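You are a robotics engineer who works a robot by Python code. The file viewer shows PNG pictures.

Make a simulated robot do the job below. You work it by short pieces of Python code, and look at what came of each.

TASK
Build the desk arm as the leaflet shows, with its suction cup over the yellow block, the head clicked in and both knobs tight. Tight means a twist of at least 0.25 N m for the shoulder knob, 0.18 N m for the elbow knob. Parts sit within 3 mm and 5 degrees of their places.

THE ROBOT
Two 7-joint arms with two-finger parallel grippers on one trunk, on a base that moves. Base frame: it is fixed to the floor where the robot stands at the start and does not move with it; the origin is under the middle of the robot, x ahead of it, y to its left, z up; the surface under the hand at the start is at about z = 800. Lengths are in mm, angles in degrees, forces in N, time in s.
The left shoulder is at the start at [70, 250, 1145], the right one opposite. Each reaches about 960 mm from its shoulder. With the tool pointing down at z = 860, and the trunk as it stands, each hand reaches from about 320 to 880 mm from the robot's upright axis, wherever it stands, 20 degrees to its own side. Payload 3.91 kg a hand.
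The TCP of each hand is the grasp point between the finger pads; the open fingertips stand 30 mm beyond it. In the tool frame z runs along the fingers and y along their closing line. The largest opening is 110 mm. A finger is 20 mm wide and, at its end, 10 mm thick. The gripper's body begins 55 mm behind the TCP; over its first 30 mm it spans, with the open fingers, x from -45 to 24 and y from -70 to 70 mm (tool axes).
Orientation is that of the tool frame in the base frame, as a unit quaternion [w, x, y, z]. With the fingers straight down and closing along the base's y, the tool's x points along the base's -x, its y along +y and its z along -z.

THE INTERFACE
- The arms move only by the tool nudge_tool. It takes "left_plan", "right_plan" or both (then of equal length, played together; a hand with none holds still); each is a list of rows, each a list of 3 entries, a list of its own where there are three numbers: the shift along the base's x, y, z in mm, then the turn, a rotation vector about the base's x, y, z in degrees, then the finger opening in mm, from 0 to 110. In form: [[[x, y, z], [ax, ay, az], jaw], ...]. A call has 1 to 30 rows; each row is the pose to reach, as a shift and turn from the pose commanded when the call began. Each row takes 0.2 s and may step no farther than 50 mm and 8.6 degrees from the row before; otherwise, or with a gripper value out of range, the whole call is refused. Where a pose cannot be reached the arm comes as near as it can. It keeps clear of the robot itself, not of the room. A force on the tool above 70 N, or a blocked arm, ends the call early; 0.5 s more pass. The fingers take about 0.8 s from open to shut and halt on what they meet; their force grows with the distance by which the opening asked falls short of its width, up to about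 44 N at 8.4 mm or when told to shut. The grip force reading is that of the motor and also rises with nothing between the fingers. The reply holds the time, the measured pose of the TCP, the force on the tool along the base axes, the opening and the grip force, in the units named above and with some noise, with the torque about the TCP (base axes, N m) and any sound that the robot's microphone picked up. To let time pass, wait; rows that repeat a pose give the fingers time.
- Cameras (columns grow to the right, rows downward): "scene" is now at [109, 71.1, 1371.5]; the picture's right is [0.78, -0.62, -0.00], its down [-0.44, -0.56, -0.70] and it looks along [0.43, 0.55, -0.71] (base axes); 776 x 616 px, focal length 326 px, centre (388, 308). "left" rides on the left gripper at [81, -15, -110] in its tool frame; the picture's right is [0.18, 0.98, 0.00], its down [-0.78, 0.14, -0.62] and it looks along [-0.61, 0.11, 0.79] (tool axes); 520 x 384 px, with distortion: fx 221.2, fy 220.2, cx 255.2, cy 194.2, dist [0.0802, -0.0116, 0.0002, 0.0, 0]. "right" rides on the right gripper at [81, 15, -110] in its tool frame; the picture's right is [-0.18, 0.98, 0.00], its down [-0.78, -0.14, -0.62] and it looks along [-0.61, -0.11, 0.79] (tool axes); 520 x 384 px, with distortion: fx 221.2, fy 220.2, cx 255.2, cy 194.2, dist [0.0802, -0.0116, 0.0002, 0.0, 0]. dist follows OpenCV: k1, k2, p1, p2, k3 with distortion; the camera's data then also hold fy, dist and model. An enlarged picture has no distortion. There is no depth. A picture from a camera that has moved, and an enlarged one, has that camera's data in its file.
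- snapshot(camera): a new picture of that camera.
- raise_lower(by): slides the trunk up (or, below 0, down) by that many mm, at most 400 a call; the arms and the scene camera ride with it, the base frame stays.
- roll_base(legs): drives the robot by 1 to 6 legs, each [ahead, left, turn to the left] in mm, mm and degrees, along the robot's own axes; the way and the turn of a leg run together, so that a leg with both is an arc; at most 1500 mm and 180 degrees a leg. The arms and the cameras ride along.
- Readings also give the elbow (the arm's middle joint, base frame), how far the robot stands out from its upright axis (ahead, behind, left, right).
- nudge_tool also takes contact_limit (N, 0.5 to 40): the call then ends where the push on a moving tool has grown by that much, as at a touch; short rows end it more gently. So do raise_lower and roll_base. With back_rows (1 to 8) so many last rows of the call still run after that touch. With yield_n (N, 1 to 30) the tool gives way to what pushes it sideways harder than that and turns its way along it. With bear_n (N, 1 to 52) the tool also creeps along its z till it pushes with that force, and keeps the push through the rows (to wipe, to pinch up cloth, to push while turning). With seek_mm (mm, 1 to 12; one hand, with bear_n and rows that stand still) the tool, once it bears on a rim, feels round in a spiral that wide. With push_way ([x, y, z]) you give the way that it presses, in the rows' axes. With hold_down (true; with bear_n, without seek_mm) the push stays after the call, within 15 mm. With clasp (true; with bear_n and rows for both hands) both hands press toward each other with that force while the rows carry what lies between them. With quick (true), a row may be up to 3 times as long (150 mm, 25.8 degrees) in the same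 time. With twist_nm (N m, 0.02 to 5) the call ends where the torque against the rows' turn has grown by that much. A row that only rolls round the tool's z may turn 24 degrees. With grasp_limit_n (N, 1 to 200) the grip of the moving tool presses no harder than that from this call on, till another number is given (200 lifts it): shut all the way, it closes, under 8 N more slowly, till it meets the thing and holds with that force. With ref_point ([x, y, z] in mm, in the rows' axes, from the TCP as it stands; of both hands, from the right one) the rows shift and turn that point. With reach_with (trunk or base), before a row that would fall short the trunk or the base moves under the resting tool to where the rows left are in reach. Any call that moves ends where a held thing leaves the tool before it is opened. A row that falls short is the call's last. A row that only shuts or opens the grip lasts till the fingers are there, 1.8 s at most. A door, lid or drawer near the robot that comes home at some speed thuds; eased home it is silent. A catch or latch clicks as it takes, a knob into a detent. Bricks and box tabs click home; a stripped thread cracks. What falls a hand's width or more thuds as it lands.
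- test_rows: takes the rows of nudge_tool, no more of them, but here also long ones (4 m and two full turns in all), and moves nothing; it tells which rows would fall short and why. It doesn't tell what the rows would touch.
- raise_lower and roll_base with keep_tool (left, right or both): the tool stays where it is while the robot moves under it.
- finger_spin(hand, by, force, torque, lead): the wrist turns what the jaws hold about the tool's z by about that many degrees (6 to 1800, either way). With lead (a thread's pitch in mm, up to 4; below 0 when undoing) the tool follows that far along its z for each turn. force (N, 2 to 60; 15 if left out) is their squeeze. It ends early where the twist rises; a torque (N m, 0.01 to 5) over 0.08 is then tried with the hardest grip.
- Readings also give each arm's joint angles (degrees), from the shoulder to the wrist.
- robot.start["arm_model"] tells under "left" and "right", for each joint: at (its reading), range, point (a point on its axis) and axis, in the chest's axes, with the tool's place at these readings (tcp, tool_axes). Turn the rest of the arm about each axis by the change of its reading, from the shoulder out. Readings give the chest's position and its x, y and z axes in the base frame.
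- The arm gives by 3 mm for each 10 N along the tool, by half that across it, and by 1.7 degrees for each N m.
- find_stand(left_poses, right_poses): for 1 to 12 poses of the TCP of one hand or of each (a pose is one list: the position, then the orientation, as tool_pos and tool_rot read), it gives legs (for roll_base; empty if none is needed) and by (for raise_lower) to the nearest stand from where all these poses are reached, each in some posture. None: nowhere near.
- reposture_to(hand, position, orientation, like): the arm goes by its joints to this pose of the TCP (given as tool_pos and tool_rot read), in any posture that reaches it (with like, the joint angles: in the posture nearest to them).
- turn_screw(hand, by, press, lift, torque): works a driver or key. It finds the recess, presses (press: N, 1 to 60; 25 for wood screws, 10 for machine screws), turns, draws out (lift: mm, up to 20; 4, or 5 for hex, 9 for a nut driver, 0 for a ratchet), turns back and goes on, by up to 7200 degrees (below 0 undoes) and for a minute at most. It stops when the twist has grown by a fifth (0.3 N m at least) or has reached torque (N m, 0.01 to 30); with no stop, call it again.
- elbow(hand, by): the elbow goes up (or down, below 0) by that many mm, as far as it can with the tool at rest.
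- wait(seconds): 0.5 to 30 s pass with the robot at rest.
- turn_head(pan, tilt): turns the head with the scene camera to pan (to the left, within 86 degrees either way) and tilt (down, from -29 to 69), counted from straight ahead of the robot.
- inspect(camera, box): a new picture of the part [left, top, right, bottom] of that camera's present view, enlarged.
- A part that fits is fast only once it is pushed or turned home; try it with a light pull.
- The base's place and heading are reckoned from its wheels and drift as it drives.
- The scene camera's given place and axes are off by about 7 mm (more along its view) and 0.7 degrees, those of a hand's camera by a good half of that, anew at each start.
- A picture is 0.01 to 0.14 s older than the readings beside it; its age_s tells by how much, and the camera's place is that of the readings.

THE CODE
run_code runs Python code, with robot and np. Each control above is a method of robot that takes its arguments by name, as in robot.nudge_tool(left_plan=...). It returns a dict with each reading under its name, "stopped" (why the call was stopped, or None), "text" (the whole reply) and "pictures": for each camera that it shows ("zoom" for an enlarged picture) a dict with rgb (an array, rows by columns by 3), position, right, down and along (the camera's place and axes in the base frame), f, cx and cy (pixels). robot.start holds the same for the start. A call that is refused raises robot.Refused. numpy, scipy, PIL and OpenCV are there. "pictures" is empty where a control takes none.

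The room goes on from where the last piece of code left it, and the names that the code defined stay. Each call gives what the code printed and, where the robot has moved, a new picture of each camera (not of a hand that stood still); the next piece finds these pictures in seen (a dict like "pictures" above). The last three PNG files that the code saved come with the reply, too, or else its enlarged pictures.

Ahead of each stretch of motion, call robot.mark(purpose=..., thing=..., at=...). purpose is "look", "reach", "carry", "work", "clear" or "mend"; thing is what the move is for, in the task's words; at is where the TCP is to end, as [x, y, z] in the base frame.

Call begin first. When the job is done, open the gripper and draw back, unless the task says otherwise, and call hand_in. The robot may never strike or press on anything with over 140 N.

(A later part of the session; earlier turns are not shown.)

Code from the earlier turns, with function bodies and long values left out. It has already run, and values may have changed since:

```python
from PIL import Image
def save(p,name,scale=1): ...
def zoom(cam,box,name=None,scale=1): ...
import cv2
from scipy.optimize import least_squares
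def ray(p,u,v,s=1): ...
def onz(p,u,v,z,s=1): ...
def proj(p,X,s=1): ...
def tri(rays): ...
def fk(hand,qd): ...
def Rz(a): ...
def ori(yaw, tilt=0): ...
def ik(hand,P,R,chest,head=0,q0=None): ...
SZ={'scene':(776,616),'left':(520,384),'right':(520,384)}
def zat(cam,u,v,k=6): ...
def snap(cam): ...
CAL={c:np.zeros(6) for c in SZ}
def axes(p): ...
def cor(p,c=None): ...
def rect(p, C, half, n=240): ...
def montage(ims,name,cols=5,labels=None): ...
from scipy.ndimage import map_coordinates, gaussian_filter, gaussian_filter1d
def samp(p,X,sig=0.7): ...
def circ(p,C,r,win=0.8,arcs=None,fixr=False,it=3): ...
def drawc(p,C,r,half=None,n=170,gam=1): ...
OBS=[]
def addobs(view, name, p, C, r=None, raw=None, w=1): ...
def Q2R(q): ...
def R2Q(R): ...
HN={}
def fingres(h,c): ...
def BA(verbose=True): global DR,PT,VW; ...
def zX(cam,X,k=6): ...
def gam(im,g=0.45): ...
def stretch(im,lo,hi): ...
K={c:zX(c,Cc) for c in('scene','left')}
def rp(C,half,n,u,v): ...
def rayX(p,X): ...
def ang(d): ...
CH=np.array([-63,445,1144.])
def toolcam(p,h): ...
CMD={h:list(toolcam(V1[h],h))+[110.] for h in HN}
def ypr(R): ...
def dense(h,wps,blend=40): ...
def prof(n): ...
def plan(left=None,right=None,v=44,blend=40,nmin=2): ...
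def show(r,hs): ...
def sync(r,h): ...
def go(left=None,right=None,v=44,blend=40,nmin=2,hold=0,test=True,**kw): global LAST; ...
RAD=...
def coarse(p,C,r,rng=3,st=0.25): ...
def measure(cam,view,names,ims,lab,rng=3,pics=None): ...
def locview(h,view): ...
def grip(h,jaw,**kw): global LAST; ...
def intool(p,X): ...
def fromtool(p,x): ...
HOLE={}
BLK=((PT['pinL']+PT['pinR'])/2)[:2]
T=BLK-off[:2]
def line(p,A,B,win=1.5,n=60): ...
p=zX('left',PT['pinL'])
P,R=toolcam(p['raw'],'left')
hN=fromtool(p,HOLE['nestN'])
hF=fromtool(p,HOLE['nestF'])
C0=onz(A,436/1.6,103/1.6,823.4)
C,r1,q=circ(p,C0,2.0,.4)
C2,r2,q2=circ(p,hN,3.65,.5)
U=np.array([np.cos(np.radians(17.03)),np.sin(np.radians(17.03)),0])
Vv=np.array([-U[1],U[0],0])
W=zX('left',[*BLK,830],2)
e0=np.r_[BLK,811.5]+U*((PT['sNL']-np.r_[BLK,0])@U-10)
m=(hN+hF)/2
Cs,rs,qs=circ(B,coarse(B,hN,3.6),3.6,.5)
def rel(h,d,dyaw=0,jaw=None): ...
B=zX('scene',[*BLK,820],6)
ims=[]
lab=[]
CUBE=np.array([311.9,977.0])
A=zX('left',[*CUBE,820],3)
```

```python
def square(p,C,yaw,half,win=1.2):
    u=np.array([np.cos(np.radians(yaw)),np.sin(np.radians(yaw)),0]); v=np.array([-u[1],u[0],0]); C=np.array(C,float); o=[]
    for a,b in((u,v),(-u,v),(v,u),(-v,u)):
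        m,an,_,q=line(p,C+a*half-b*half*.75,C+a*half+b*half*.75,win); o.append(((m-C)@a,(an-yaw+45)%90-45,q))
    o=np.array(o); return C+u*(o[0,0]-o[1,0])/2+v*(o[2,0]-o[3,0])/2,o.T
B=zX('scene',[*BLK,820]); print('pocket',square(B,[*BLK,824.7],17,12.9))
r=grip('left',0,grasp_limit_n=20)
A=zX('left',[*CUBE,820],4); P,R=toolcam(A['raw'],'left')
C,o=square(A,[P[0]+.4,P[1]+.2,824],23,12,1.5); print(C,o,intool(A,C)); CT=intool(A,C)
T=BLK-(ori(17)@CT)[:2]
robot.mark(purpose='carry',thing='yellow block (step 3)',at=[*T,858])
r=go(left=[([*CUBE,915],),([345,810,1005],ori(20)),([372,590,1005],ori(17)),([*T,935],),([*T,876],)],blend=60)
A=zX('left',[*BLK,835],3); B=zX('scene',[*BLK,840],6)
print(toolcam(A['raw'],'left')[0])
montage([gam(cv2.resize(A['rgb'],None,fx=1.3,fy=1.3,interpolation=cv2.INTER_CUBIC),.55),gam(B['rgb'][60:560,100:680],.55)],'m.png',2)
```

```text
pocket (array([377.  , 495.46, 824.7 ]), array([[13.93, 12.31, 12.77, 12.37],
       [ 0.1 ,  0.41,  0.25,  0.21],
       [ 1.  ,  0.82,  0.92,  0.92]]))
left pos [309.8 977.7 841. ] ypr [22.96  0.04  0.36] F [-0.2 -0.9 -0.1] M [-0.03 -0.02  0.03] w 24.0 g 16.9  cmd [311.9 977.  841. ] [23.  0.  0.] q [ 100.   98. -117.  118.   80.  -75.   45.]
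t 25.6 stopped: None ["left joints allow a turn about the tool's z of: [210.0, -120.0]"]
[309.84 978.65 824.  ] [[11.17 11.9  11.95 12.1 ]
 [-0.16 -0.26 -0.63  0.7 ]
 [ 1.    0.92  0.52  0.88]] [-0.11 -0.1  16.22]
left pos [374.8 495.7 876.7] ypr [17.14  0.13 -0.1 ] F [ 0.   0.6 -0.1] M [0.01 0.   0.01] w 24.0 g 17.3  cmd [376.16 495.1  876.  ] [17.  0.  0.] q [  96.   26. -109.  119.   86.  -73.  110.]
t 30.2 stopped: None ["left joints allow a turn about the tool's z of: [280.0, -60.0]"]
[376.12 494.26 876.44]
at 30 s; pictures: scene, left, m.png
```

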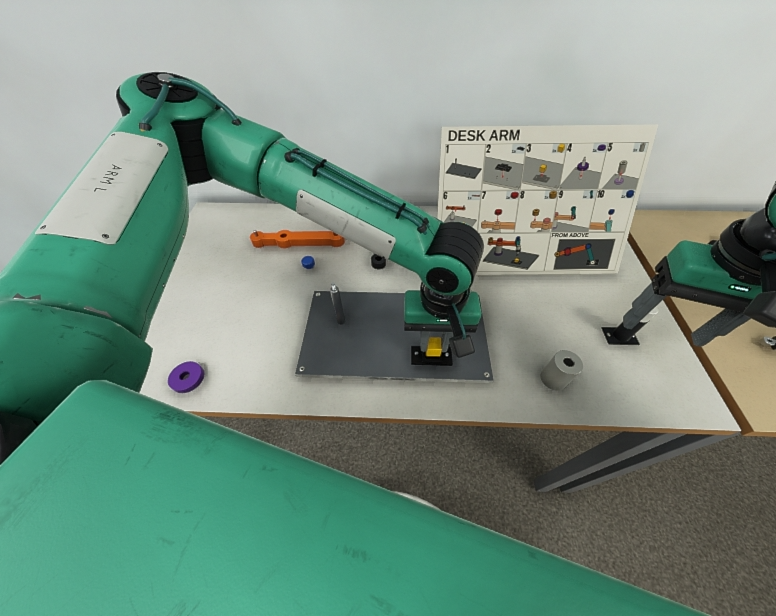

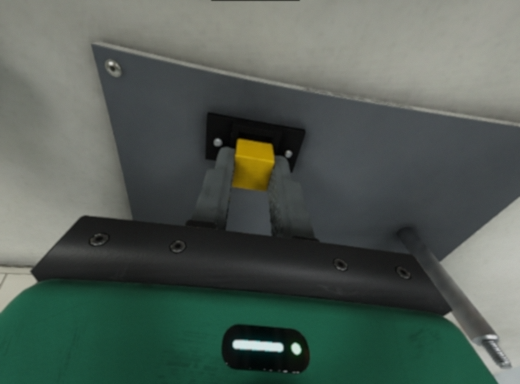

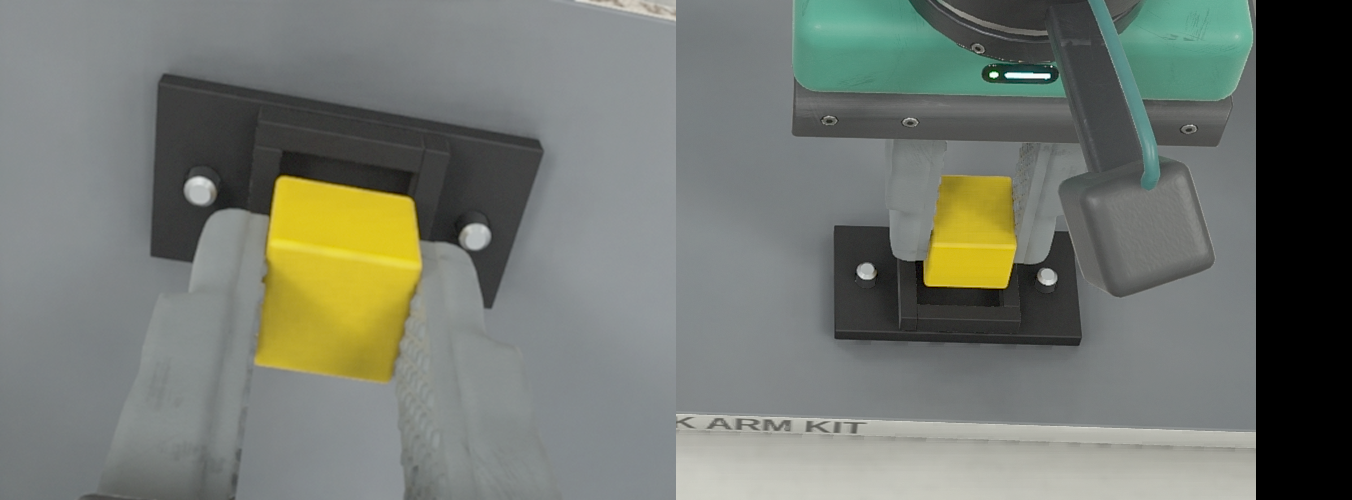

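```python
ims=[];lab=[]
measure('left','left4',['pinL','pinR','sNR'],ims,lab)
measure('scene','scene4',['pinL','pinR','sNR','sNL','post'],ims,lab)
BA(['pinL','pinR','post','sNR']); print(VW['left3'],VW['left4'],VW['scene4'])
def corv(p,view):
    raw=p.get('raw',p); q=cor(raw,CAL[raw['cam']]+VW[view]); q['raw']=raw; return q
BLK=((PT['pinL']+PT['pinR'])/2)[:2]
P,R=locview('left','left4'); print('tool',P,ypr(R),'cube',P+R@CT,'BLK',BLK)
A4=corv(A,'left4');B4=corv(B,'scene4'); ct=P+R@CT
print(square(A4,ct,17,12)); print(square(B4,ct,17,12))
def cross(im,half,sq=None,yaw=17):
    im=np.ascontiguousarray(im); n=im.shape[0]; k=n/2/half
    for a,b in((1,1),(1,-1),(-1,1),(-1,-1)):
        d=Rz(yaw)@[a*sq,b*sq,0]; cv2.drawMarker(im,(int(round((n-1)/2-d[1]*k)),int(round((n-1)/2-d[0]*k))),(255,0,0),cv2.MARKER_CROSS,7)
    return im
montage([cross(gam(rect(q,np.r_[BLK,z],25,340),.5),25,s) for z,s in((824.7,13),(ct[2],12)) for q in(A4,B4)],'m.png',4)
```

```text
left pinL [-0.36 -0.08] 2.04 1.0
left pinR [-0.49 -0.02] 2.03 1.0
left sNR [-0.59  0.16] 4.8 1.0
scene pinL [ 0.23 -0.04] 2.06 0.93
scene pinR [ 0.25 -0.15] 2.06 0.82
scene sNR [ 0.06 -0.06] 4.8 0.94
scene sNL [0.06 0.04] 4.82 0.98
scene post [ 0.12 -0.04] 2.96 0.93
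scene [-1.61 -2.21  6.67 -0.67 -0.97 -0.62] +- [0.87 0.84 0.86 0.08 0.08 0.07]
left [ 1.68 -0.55  5.18 -0.2   0.16  0.1 ] +- [0.38 0.41 0.65 0.1  0.09 0.08]
right [-1.61  0.59 -7.07 -0.08  0.11 -0.18] +- [0.39 0.45 0.7  0.11 0.09 0.08]
drift [2.4  2.89 0.16] rms 0.118 worst [('scene1', 'stud', 0.37), ('right1', 'blue', 0.35), ('scene1', 'red', 0.25)]
pinL [367.28 521.77 823.7 ] +- [0.5  0.4  0.77] r [2.03 2.04 2.02 2.04 2.06]
pinR [383.65 468.21 823.71] +- [0.52 0.42 0.77] r [1.99 2.03 2.12 2.02 2.06]
post [394.73 688.79 927.99] +- [0.5  0.41 0.71] r [2.98 3.04 3.02 3.04 2.98 2.96]
sNR [371.94 390.47 812.21] +- [0.53 0.47 0.76] r [4.81 4.85 4.8  4.8  4.81 4.8 ]
[ 1.5   0.11  0.16 -0.    0.04  0.01] [-0.05 -0.01 -0.24  0.    0.   -0.02] [-0.04  0.08  0.06 -0.01  0.   -0.  ]
tool [375.99 494.15 876.61] [16.83  0.18 -0.07] cube [376.08 494.06 860.39] BLK [375.47 494.99]
(array([375.3 , 494.11, 860.39]), array([[11.5 , 12.96, 12.34, 11.78],
       [ 1.37, -0.04, -0.1 ,  0.7 ],
       [ 0.92,  0.8 ,  0.5 ,  0.87]]))
(array([375.65, 493.41, 860.39]), array([[11.72, 12.94, 11.02, 12.01],
       [ 1.93,  0.09, -1.56, -0.76],
       [ 0.87,  0.8 ,  0.57,  0.63]]))
at 30 s; pictures: m.png
```

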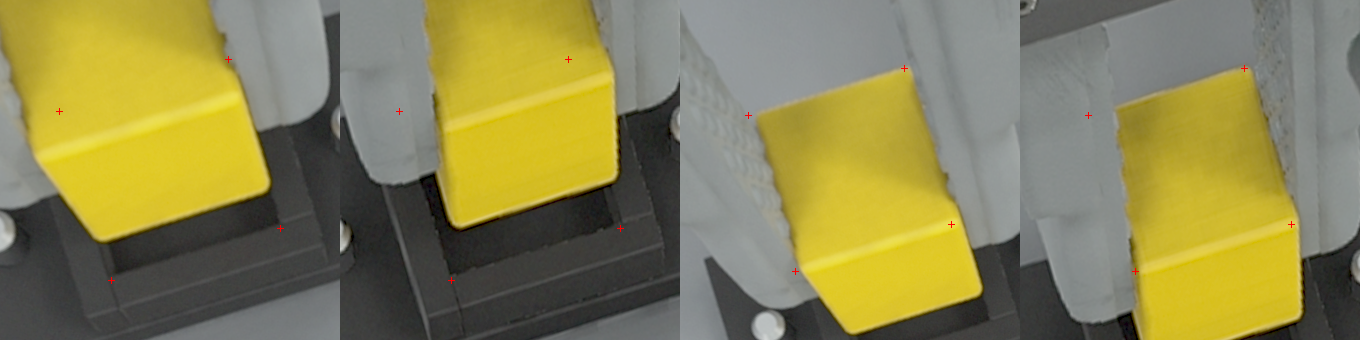

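```python
robot.mark(purpose='carry',thing='yellow block (step 3)',at=[*BLK,857])
r=go(left=[rel('left',[.2,1.0,-2],.1),rel('left',[.2,1.0,-21],.1)],v=4,blend=1,test=False,contact_limit=6)
A=zX('left',[*BLK,830],3); B=zX('scene',[*BLK,830],6)
Pp=zX('scene',[194,909,810],6)
montage([gam(A['rgb'],.55),gam(B['rgb'][120:505,150:630],.55),Pp['rgb'][120:505,150:630]],'m.png',3)
```

```text
left pos [373.6 496.4 865.2] ypr [17.14  0.13 -0.1 ] F [-0.3 -1.  -0.6] M [-0.05  0.03 -0.02] w 24.1 g 17.7  cmd [374.28 496.02 865.23] [16.82  0.16 -0.15] q [  95.   26. -109.  119.   85.  -73.  110.]
t 31.9 stopped: stopped in row 6 (left hand): the force on the tool changed by as much as was asked; the commanded pose now lies on the row's line, as far along as the tool got ["left joints allow a turn about the tool's z of: [280.0, -60.0]", "stopped in row 6 (left hand): the force on the tool changed by as much as was asked; the commanded pose now lies on the row's line, as far along as the tool got"]
at 32 s; pictures: scene, left, m.png
```

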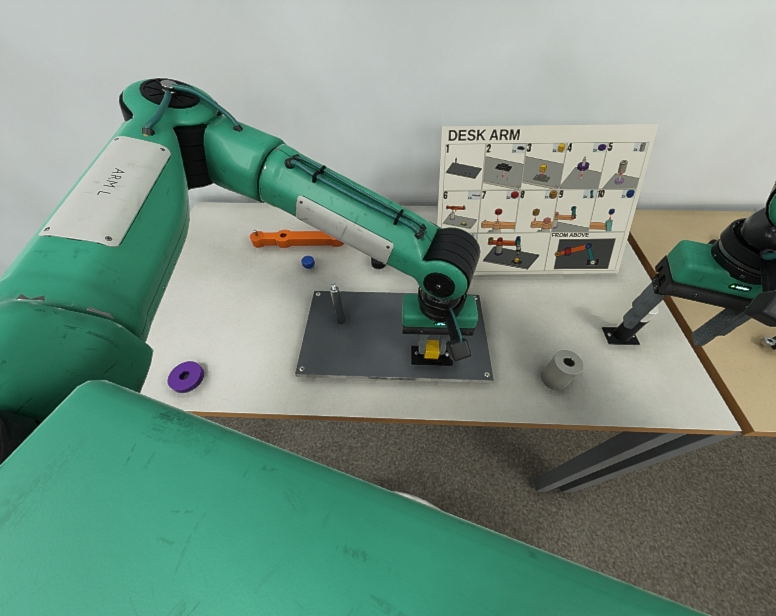

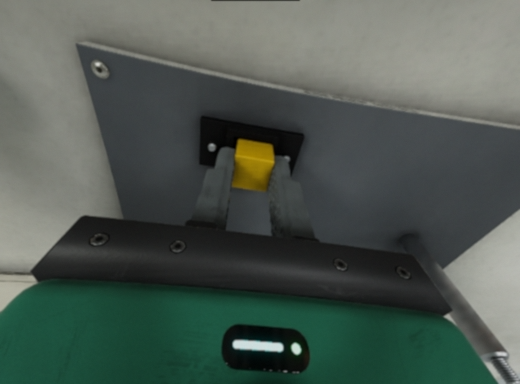

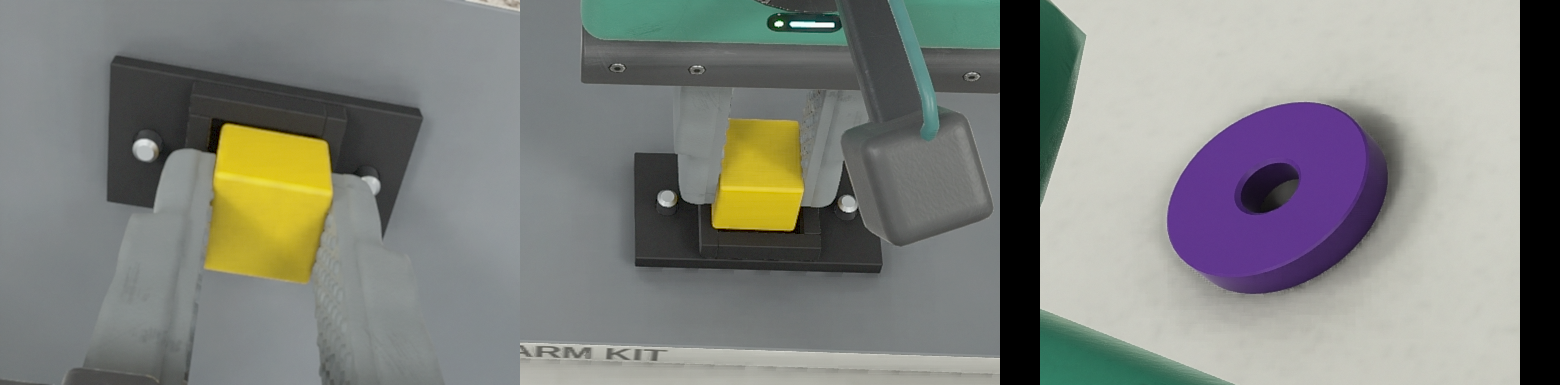

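```python
def fixview(cam,names,sig=(1.5,.08),verbose=True,rng=3):
    # correct this camera's present pose from fixed features
    ds=[];Xs=[];ims=[]
    for n in names:
        v=cor(snap(cam)); dist=(PT[n]-v['position'])@v['along']; k=min(6,SZ[cam][1]/(v['f']*(2*RAD[n]+8)*1.5/dist))
        p=zX(cam,PT[n],max(k,1.2)); C,r1,q=circ(p,coarse(p,PT[n],RAD[n],rng),RAD[n],0.5)
        if verbose: print('  ',cam,n,(C-PT[n])[:2],round(r1,2),round(q,2))
        if q>0.6 and abs(r1-RAD[n])<max(.25,.03*RAD[n]): d=axes(p).T@(C-p['position']); ds.append(d/np.linalg.norm(d)); Xs.append(PT[n])
    raw=p['raw']; ds=np.array(ds);Xs=np.array(Xs)
    def f(e):
        q=cor(raw,CAL[cam]+e); return np.r_[np.cross(Xs-q['position'],ds@axes(q).T).ravel()/.1,e[:3]/sig[0],e[3:]/sig[1]]
    s=least_squares(f,np.zeros(6),loss='soft_l1',f_scale=2); FX[cam]=s.x
    print('fix',cam,len(ds),s.x,'max res',np.abs(s.fun[:-6]).max().round(1)/10)
    if cam in HN:
        P,R=toolcam(cor(raw,s.x),cam); print('   tool',P,ypr(R),'read',toolcam(raw,cam)[0]); return P,R
FX={c:np.zeros(6) for c in SZ}
def zF(cam,X,k=6):
    raw=zX(cam,X,k)['raw']; q=cor(raw,CAL[cam]+FX[cam]); q['raw']=raw; return q
P,R=fixview('left',['pinR','sNR']); fixview('scene',['pinL','pinR','sNR','sNL','post'])
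ct=P+R@CT; print(ct,ct[:2]-BLK)
A4=zF('left',[*BLK,830],3);B4=zF('scene',[*BLK,830])
montage([cross(gam(rect(q,np.r_[BLK,z],25,340),.5),25,s) for z,s in((825,13),(ct[2],12)) for q in(A4,B4)],'m.png',4)
```

```text
left pinR [-1.77 -1.03] 2.0 0.99
   left sNR [-1.6  -0.35] 4.77 1.0
fix left 2 [ 0.39  1.88 -0.27 -0.01  0.   -0.  ] max res 0.01
   tool [375.3  496.99 866.61] [16.82  0.15 -0.15] read [374.28 496.02 865.23]
   scene pinL [ 0.2  -0.06] 2.08 0.89
   scene pinR [0.12 0.04] 2.01 0.98
   scene sNR [ 0.11 -0.07] 4.81 0.97
   scene sNL [0.14 0.04] 4.8 0.98
   scene post [0.16 0.02] 2.95 0.89
fix scene 5 [-0.01  0.07  0.05 -0.01 -0.   -0.  ] max res 0.06
[375.4  496.87 850.39] [-0.07  1.88]
at 32 s; pictures: m.png
```

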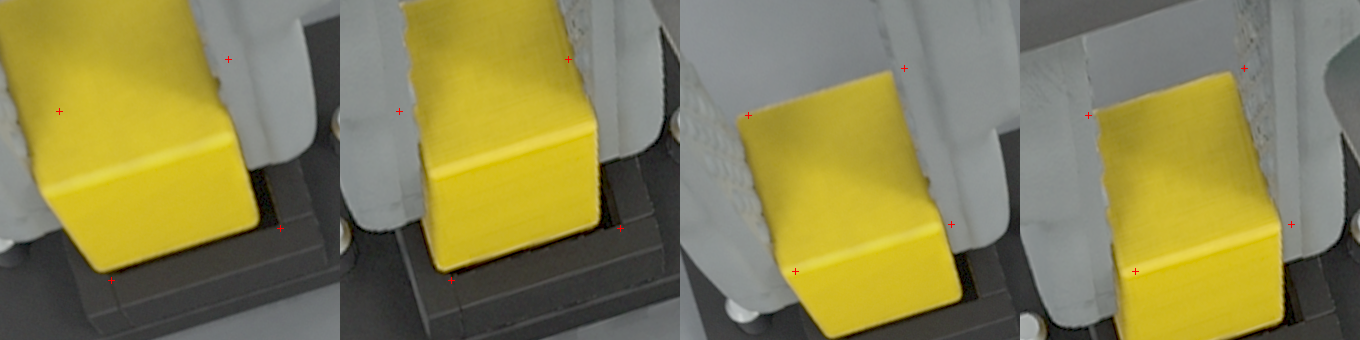

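```python
print([ (o['view'],o['pos']) for o in OBS if o['cam']=='scene' and o['name']=='post'], B4['raw']['position'],r['chest position'],r['chest axes'])
robot.mark(purpose='carry',thing='yellow block (step 3)',at=[*BLK,857])
r=go(left=[rel('left',[.5,-1.7,.3]),rel('left',[.5,-1.7,-10.5])],v=2,blend=.4,test=False,contact_limit=6)
print(r['chest position'],r['chest axes'])
P,R=fixview('left',['pinR','sNR']);ct=P+R@CT; print(ct,ct[:2]-BLK)
A=zX('left',[*BLK,830],3); B=zX('scene',[*BLK,830],6); print(B['raw']['position'])
montage([gam(A['rgb'],.55),gam(B['rgb'][120:505,150:630],.55)],'m.png',3)
```

```text
[('scene1', array([  63.8,  470.3, 1361.6])), ('scene0', array([ 109. ,   71.1, 1371.5])), ('scene2', array([  62.8,  468.2, 1361.6])), ('scene4', array([  63.9,  466.3, 1362.3]))] [  63.9  466.4 1361.6] [-62.1, 441.7, 1144.5] [[1.0, 0.0027, -0.0037], [-0.0027, 1.0, 0.0007], [0.0037, -0.0007, 1.0]]
left pos [374. 496. 865.] ypr [17.14  0.13 -0.1 ] F [-0.9 -0.7  0.2] M [ 0.04 -0.02 -0.01] w 24.1 g 17.3  cmd [374.6  495.61 865.04] [16.8   0.16 -0.15] q [  95.   26. -109.  119.   85.  -73.  110.]
t 33.2 stopped: stopped in row 4 (left hand): the force on the tool changed by as much as was asked; the commanded pose now lies on the row's line, as far along as the tool got ["left joints allow a turn about the tool's z of: [280.0, -60.0]", "stopped in row 4 (left hand): the force on the tool changed by as much as was asked; the commanded pose now lies on the row's line, as far along as the tool got"]
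[-62.1, 441.6, 1144.6] [[1.0, 0.0026, -0.0037], [-0.0026, 1.0, 0.0007], [0.0037, -0.0007, 1.0]]
   left pinR [-1.77 -1.01] 2.02 1.0
   left sNR [-1.58 -0.3 ] 4.77 1.0
fix left 2 [ 0.38  1.88 -0.33 -0.01 -0.    0.  ] max res 0.01
   tool [375.58 496.54 866.47] [16.8   0.15 -0.15] read [374.6  495.61 865.04]
[375.68 496.43 850.24] [0.22 1.44]
[  63.9  466.3 1361.7]
at 33 s; pictures: scene, m.png
```

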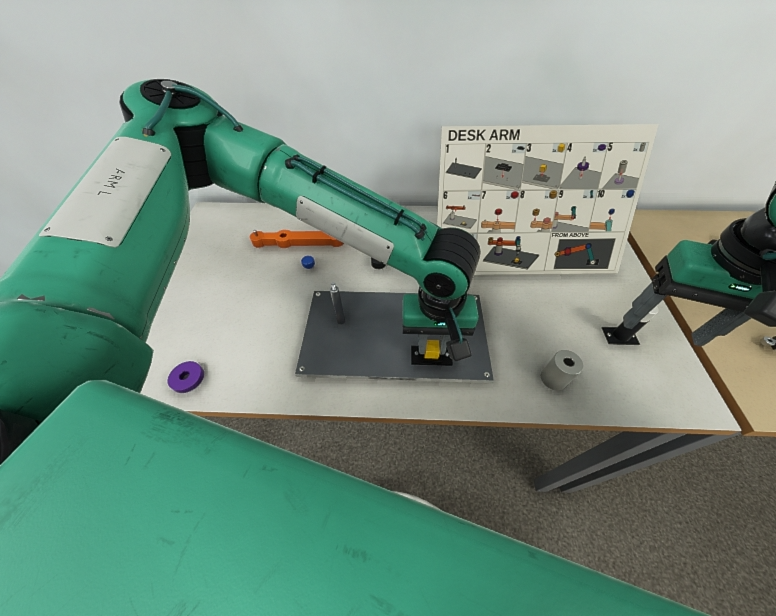

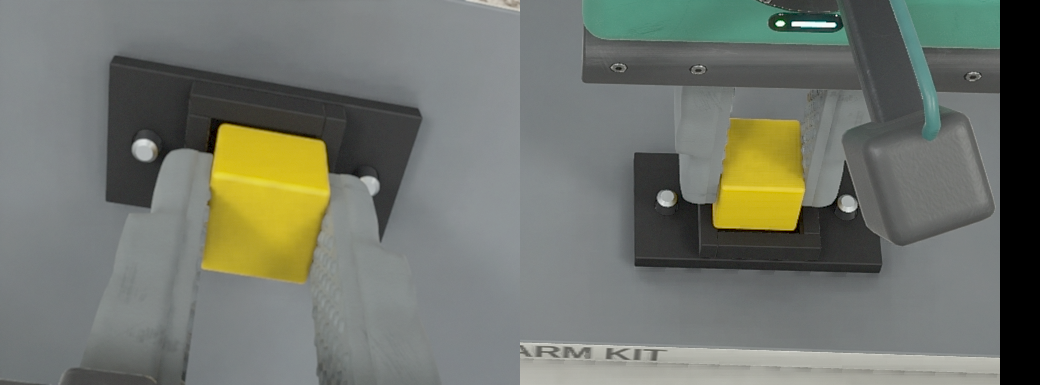

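```python
def prof(n):
    k=np.arange(n,0,-1); v=np.minimum(np.minimum(1,np.arange(1,n+1)/2.5),np.interp(k,[1,2,3,4,5],EASE)); return np.cumsum(v)/v.sum()
EASE=[.03,.12,.35,.7,1]
r=go(left=[rel('left',[.3,-1.4,.6])],v=2,test=False)
P,R=fixview('left',['pinR','sNR'],verbose=False);ct=P+R@CT; e=ct[:2]-BLK-[.4,.1]; print(ct,e)
if np.abs(e).max()<.6:
    r=go(left=[rel('left',[-e[0],-e[1],-10.8])],v=3,test=False,contact_limit=6)
    P,R=fixview('left',['pinR','sNR'],verbose=False);ct=P+R@CT; print(ct,ct[:2]-BLK)
A=zX('left',[*BLK,830],3); B=zX('scene',[*BLK,830],6)
montage([gam(A['rgb'],.55),gam(B['rgb'][120:505,150:630],.55)],'m.png',3)
```

```text
left pos [375.1 494.5 866.5] ypr [17.14  0.13 -0.1 ] F [0.7 0.8 0.2] M [-0.01 -0.01  0.04] w 24.1 g 17.1  cmd [374.9  494.21 865.64] [16.8   0.16 -0.15] q [  95.   26. -109.  119.   85.  -73.  110.]
t 33.8 stopped: None ["left joints allow a turn about the tool's z of: [280.0, -60.0]"]
fix left 2 [-0.24  1.48  0.16 -0.01 -0.    0.01] max res 0.02
   tool [376.15 494.38 866.84] [16.84  0.08 -0.15] read [374.89 494.01 866.03]
[376.27 494.27 850.61] [ 0.41 -0.82]
at 34 s; pictures: scene, m.png
```

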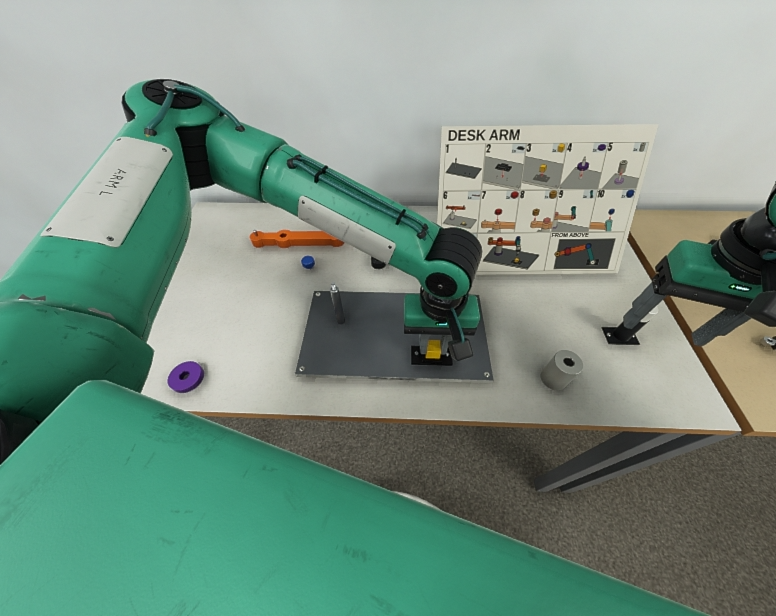

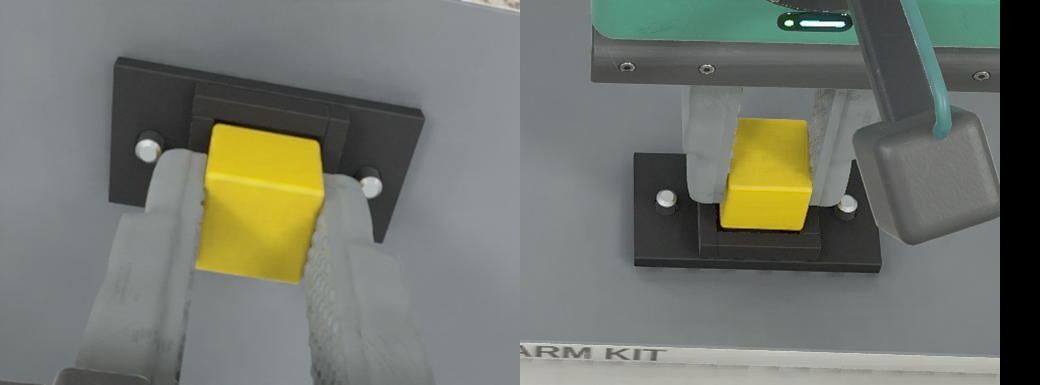

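```python
r=go(left=[rel('left',[-.3,.7,0]),rel('left',[-.3,.7,-10.8])],v=2,blend=.2,test=False,contact_limit=6)
P,R=fixview('left',['pinR','sNR'],verbose=False);ct=P+R@CT; print(ct,ct[:2]-BLK)
A=zX('left',[*BLK,830],3); B=zX('scene',[*BLK,830],6)
montage([gam(A['rgb'],.55),gam(B['rgb'][120:505,150:630],.55)],'m.png',3)
```

```text
left pos [374.7 495.7 857.8] ypr [17.14  0.13 -0.1 ] F [0.1 0.7 0. ] M [0.   0.01 0.  ] w 24.0 g 17.1  cmd [375.38 494.93 858.53] [16.89  0.09 -0.17] q [  94.   26. -110.  119.   84.  -72.  110.]
t 36.4 stopped: stopped in row 10 (left hand): the force on the tool changed by as much as was asked; the commanded pose now lies on the row's line, as far along as the tool got ["left joints allow a turn about the tool's z of: [280.0, -60.0]", "stopped in row 10 (left hand): the force on the tool changed by as much as was asked; the commanded pose now lies on the row's line, as far along as the tool got"]
fix left 2 [ 0.33  0.25  0.14 -0.01 -0.    0.03] max res 0.03
   tool [375.5  495.35 858.59] [16.87  0.08 -0.15] read [375.38 494.93 858.53]
[375.62 495.25 842.36] [0.16 0.26]
at 36 s; pictures: scene, left, m.png
```

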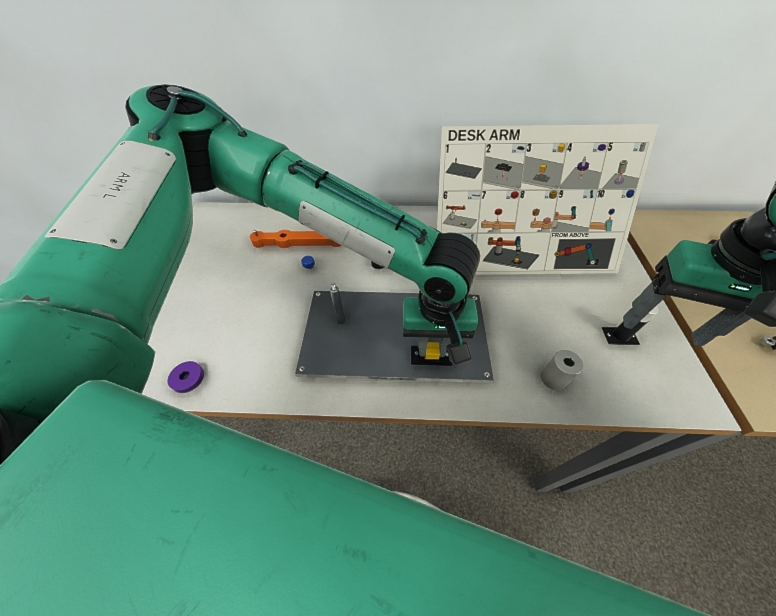

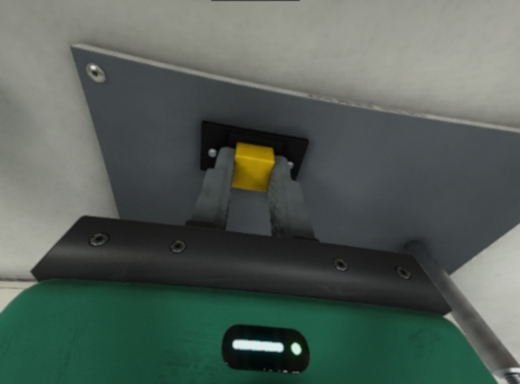

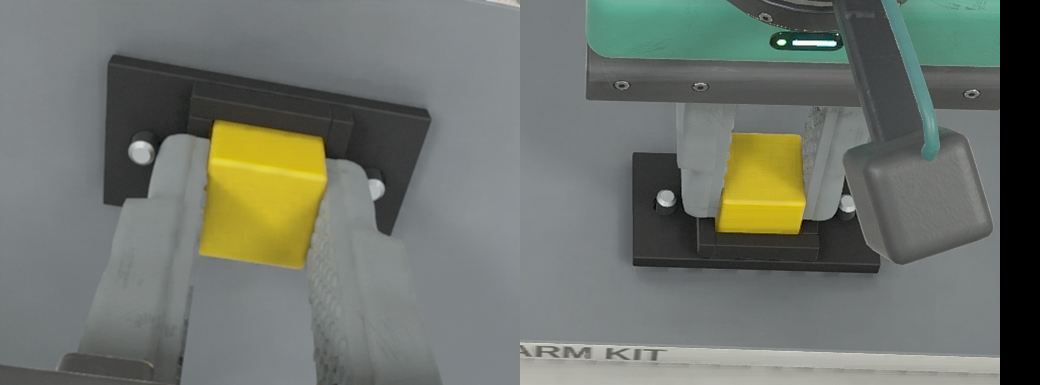

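```python
fixview('scene',['pinL','sFL','sNR','sNL','post'],verbose=False)
p=zF('scene',[194,909,810]); C,r1,q=circ(p,coarse(p,[194,911,812],9.4,5),9.4); print(C,r1,q)
best=max([circ(p,C,rr,.8) for rr in np.arange(27,32,1.)],key=lambda x:x[2]); print(best)
a0=ang(p['position']-C)
for h in(10,11,12,13,14):
    o,d=rayX(p,best[0]); Ct=o+d*(800.2+h-o[2])/d[2]; print(h,Ct,circ(p,np.r_[Ct[:2],800.2],best[1],1.5,arcs=[(a0-80,a0+80)],fixr=True))
Image.fromarray(gam(rect(p,C,45,450),.7)).save('m.png')
for P,y in(([200,918,833],60),([400,697,845],60),([400,697,990],60),([400,697,990],45)):
    q,e,el=ik('left',P,ori(y,30),CH); print(P,y,np.round(q),round(e,1),el)
```

```text
fix scene 5 [-0.01  0.29  0.03  0.01 -0.   -0.  ] max res 0.03
[192.01 911.23 812.  ] 9.419718018407508 0.7916666666666666
(array([191.89, 910.38, 812.  ]), np.float64(28.99864675079256), 0.95)
10 [192.3  911.83 810.2 ] (array([191.78, 909.87, 800.2 ]), np.float64(28.99864675079256), 0.975)
11 [192.07 911.03 811.2 ] (array([191.77, 909.87, 800.2 ]), np.float64(28.99864675079256), 0.975)
12 [191.84 910.22 812.2 ] (array([191.77, 909.87, 800.2 ]), np.float64(28.99864675079256), 0.975)
13 [191.62 909.41 813.2 ] (array([191.77, 909.88, 800.2 ]), np.float64(28.99864675079256), 0.975)
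14 [191.39 908.6  814.2 ] (array([191.78, 909.87, 800.2 ]), np.float64(28.99864675079256), 0.975)
[200, 918, 833] 60 [ 34. 105. -70. 120. 116. -64.  62.] 0.0 [ -38.49 1084.18 1217.87]
[400, 697, 845] 60 [ 63.  62. -78. 110. 104. -75. 102.] 0.0 [ 186.34 1037.69 1058.32]
[400, 697, 990] 60 [ 85.  65. -83. 114. 118. -83. 108.] 0.0 [ 190.9  1045.88 1133.8 ]
[400, 697, 990] 45 [ 90.  61. -89. 111. 121. -89.  95.] 0.0 [ 212.73 1033.55 1146.77]
at 36 s; pictures: m.png
```

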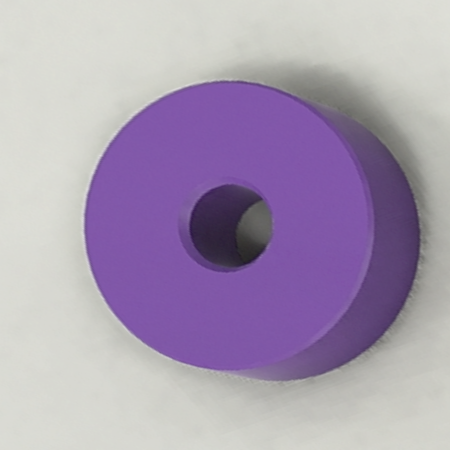

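```python
PUR=np.array([191.8,909.9]); YP=50; fP=Rz(YP)@[-1,0,0]
G=np.r_[PUR,832.8]-9*fP
robot.mark(purpose='clear',thing='yellow block (step 3)',at=[*BLK,930])
r=grip('left',40)
robot.mark(purpose='reach',thing='purple ring (step 4)',at=G.tolist())
r=go(left=[rel('left',[0,0,85]),([340,600,1005],ori(25,8),55),([250,800,990],ori(42,24),72),(G+[0,0,85],ori(YP,30),80),(G+[0,0,25],)],blend=60)
print(r['chest axes'])
p=zX('left',[*PUR,812.4],3); C,r1,q=circ(p,coarse(p,[*PUR,812.4],29,4),29); P,R=toolcam(p['raw'],'left'); print(C,r1,q,P,ypr(R),'ring rel',C-P-9*fP)
fixview('scene',['pinL','pinR','sFR','sNR'],verbose=False)
B=zF('scene',[*BLK,830]); print('block',square(B,[*BLK,841.8],17,12))
montage([drawc(p,C,r1,n=385),gam(B['rgb'][120:505,150:630],.55)],'m.png')
```

```text
left pos [375.5 497.1 857.1] ypr [17.14  0.24 -0.08] F [-0.2 -1.2  0.5] M [-0.01  0.02  0.01] w 40.0 g 0.1  cmd [375.38 494.93 858.53] [16.89  0.09 -0.17] q [  94.   26. -110.  118.   84.  -72.  110.]
t 36.9 stopped: None ["left joints allow a turn about the tool's z of: [280.0, -60.0]"]
left pos [198.1 916.7 857.9] ypr [49.77 30.02 -0.26] F [-0.5 -0.3  0.5] M [-0.02  0.    0.  ] w 79.7 g 0.1  cmd [197.59 916.79 857.8 ] [50. 30.  0.] q [  98.  106. -117.  122.  105.  -87.   64.]
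t 41.7 stopped: None ["left joints allow a turn about the tool's z of: [230.0, -110.0]"]
[[1.0, 0.0026, -0.0023], [-0.0026, 1.0, -0.0007], [0.0023, 0.0007, 1.0]]
[190.01 910.63 812.4 ] 28.908245358294828 1.0 [196.28 917.55 857.64] [49.53 30.02 -0.43] ring rel [ -0.48  -0.03 -45.24]
fix scene 4 [-0.23  0.46 -0.18  0.03  0.02 -0.01] max res 0.05
block (array([375.48, 495.33, 841.8 ]), array([[12.58, 12.36, 12.83, 12.18],
       [-0.24,  0.11,  1.13,  0.19],
       [ 0.87,  0.98,  0.85,  1.  ]]))
at 42 s; pictures: scene, left, m.png
```

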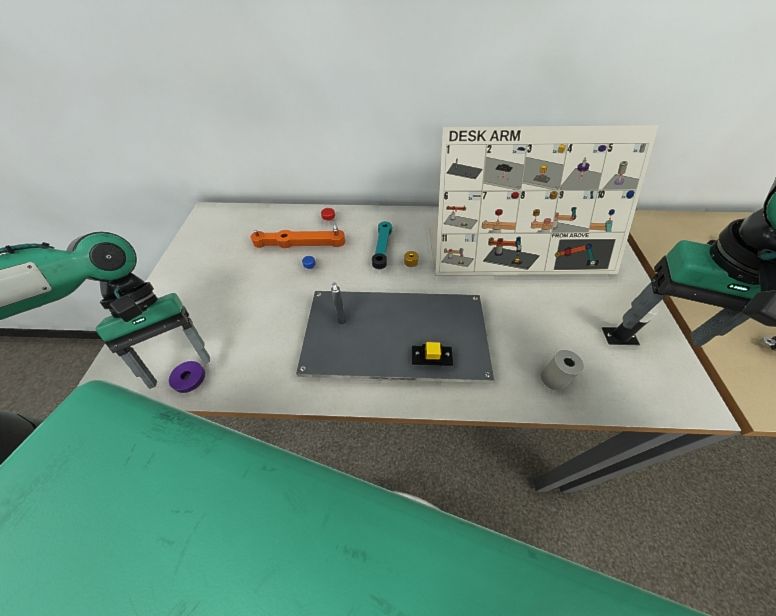

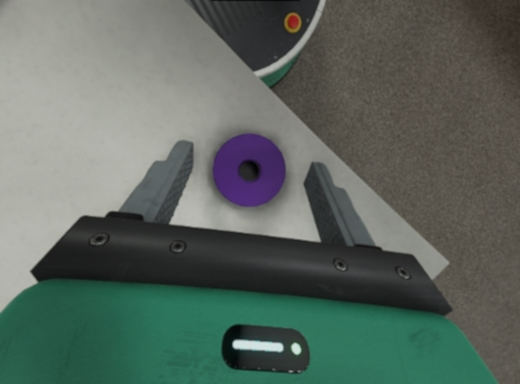

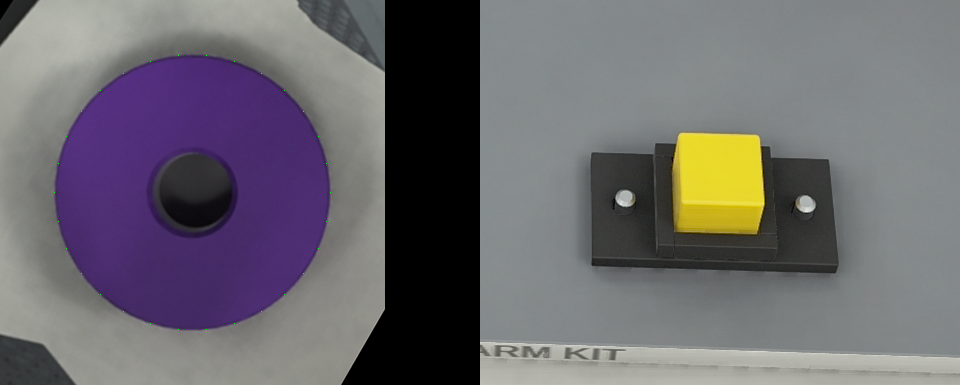

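```python
r=go(left=[rel('left',[-.5,0,-24.8],0,74)],v=12,test=False)
r=grip('left',0,grasp_limit_n=30)
p=zX('left',[*PUR,812.4],2.6); C,r1,q=circ(p,coarse(p,[*PUR,812.4],29,4),29); P,R=toolcam(p['raw'],'left'); print(C,r1,q,P,ypr(R),'ring rel',C-P-9*fP)
RT=intool(p,C); RN=R.T@[0,0,1]; print(RT,RN)
B=zX('scene',[*PUR,815])
montage([drawc(p,C,r1,n=385),B['rgb'][120:505,100:680]],'m.png')
```

```text
left pos [196.9 916.2 832. ] ypr [50.36 30.12 -0.06] F [-0.3 -0.5 -0.4] M [ 0.    0.01 -0.03] w 74.0 g 0.2  cmd [197.09 916.79 833.  ] [50. 30.  0.] q [  95.  104. -119.  120.  104.  -82.   62.]
t 43.1 stopped: None ["left joints allow a turn about the tool's z of: [230.0, -110.0]"]
left pos [197.7 917.6 832.6] ypr [50.39 30.08  0.06] F [-0.5  0.3  0.3] M [ 0.03 -0.05  0.05] w 57.1 g 26.0  cmd [197.09 916.79 833.  ] [50. 30.  0.] q [  95.  104. -119.  120.  104.  -83.   63.]
t 44.5 stopped: None ["left joints allow a turn about the tool's z of: [230.0, -110.0]"]
[190.67 909.73 812.4 ] 28.896252693752526 0.9083333333333333 [197.13 917.47 832.41] [50.12 30.04 -0.07] ring rel [ -0.68  -0.84 -20.01]
[-1.29  0.03 22.37] [ 0.5  -0.   -0.87]
at 45 s; pictures: scene, left, m.png
```

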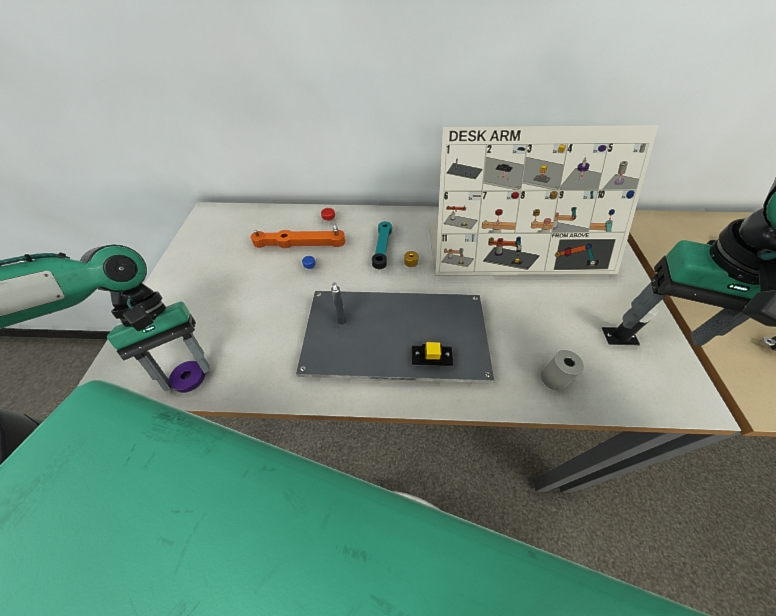

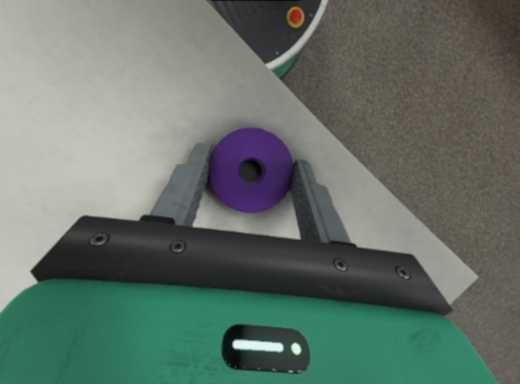

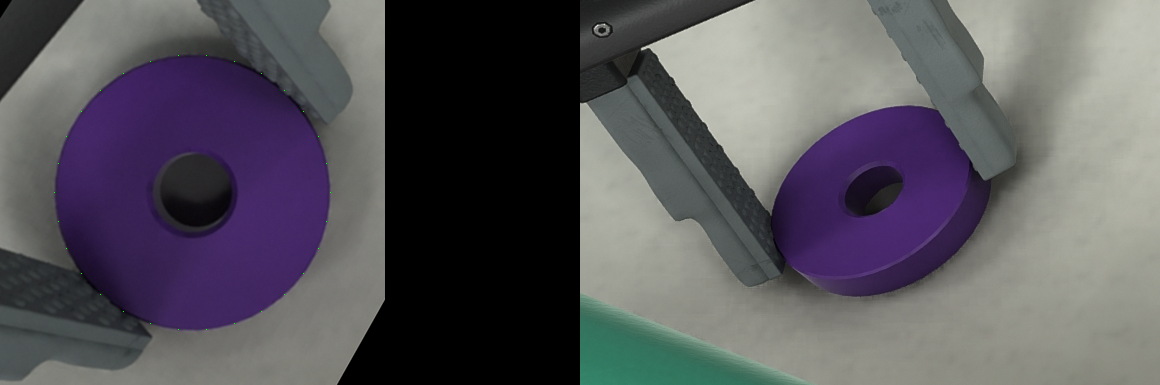

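```python
POST=PT['post'][:2].copy()
Tg=np.r_[POST,945]-ori(YP,30)@RT; print(Tg)
robot.mark(purpose='carry',thing='purple ring (step 4)',at=(Tg+[0,0,-121]).tolist())
r=go(left=[rel('left',[0,0,60]),(Tg+[-50,55,35],),(Tg+[0,0,30],),(Tg,)],blend=50,v=36)
p=zX('left',[*POST,945],2.6); P,R=toolcam(p['raw'],'left'); c0=P+R@RT
C,r1,q=circ(p,c0,28.9); print('ring',c0,C,r1,q)
p2=zX('left',PT['post']); Cp,r2,q2=circ(p2,coarse(p2,PT['post'],3,4),3,.5); print('post',Cp,r2,q2,'ring-post',(C-Cp)[:2])
fixview('scene',['pinL','sNL','sFR','sNR'],verbose=False)
B=zF('scene',[*POST,935]); Cs,rs,qs=circ(B,coarse(B,C,29,3),29); print('scene ring',Cs,rs,qs,Cs[:2]-POST)
montage([drawc(p,C,r1,n=385,gam=.7),B['rgb'][120:505,100:680]],'m.png')
```

```text
[401.22 696.49 965.02]
left pos [400.6 695.6 964.3] ypr [50.39 30.08  0.06] F [ 0.4  0.8 -0.9] M [-0.02 -0.01  0.01] w 57.1 g 25.8  cmd [401.22 696.49 965.02] [50. 30.  0.] q [ 100.   62. -105.  112.  122.  -79.   95.]
t 48.0 stopped: None ["left joints allow a turn about the tool's z of: [270.0, -80.0]"]
ring [393.77 688.46 943.  ] [393.73 688.48 943.  ] 28.909499745843025 0.9333333333333333
post [392.66 688.95 927.99] 2.9303295746620375 1.0 ring-post [ 1.07 -0.48]
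fix scene 4 [-0.37  0.46 -0.13  0.02  0.03 -0.01] max res 0.04
scene ring [397.03 688.99 943.  ] 28.86995554540829 0.85 [2.3 0.2]
at 48 s; pictures: scene, left, m.png
```

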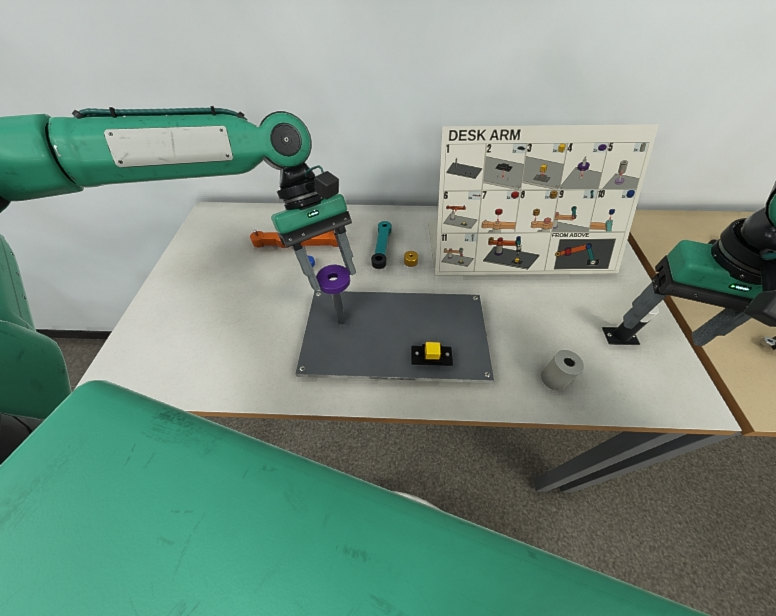

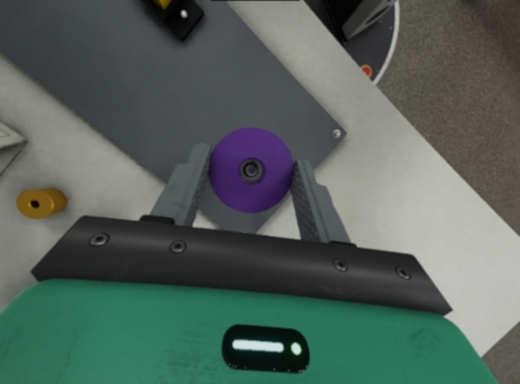

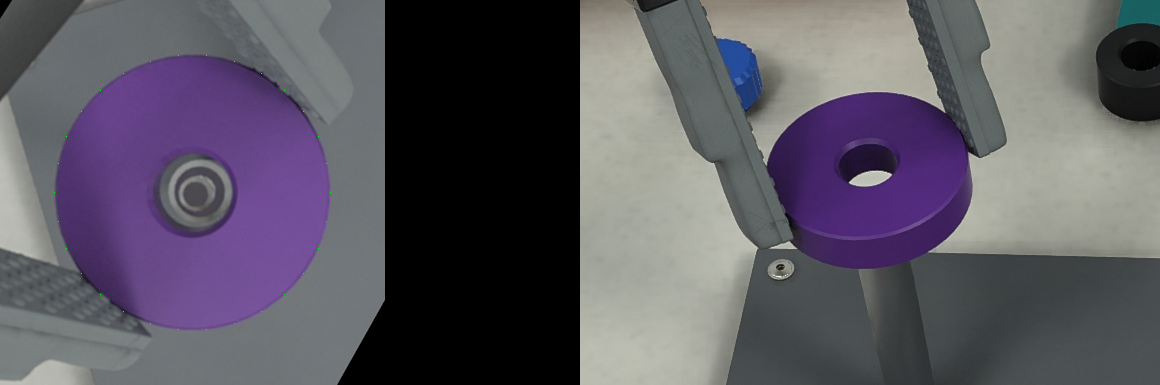

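```python
ims=[];lab=[]
measure('left','left5',['post','pinL','sNL','brass'],ims,lab,4)
r=go(left=[rel('left',[-1.07,.5,-3]),rel('left',[-1.07,.5,-121.5])],v=6,blend=1,test=False,contact_limit=6)
p=zX('left',[*POST,830],2); B=zX('scene',[*POST,860],5)
montage([gam(p['rgb'],.7),B['rgb'][60:560,100:680]],'m.png')
```

```text
left post [-2.07  0.16] 2.93 1.0
left pinL [-2.13  0.87] 2.07 1.0
left sNL [-2.04 -0.12] 4.78 0.98
left brass [-3.79  0.52] 16.81 1.0
left pos [399.3 697.6 844.5] ypr [50.47 29.86 -0.02] F [ 0.5 -0.3  2.9] M [ 0.07 -0.04  0.05] w 57.1 g 25.8  cmd [400.15 696.99 843.52] [50. 30.  0.] q [  90.   59. -111.  109.  115.  -67.   90.]
t 53.7 stopped: None ["left joints allow a turn about the tool's z of: [260.0, -90.0]"]
at 54 s; pictures: scene, left, m.png
```

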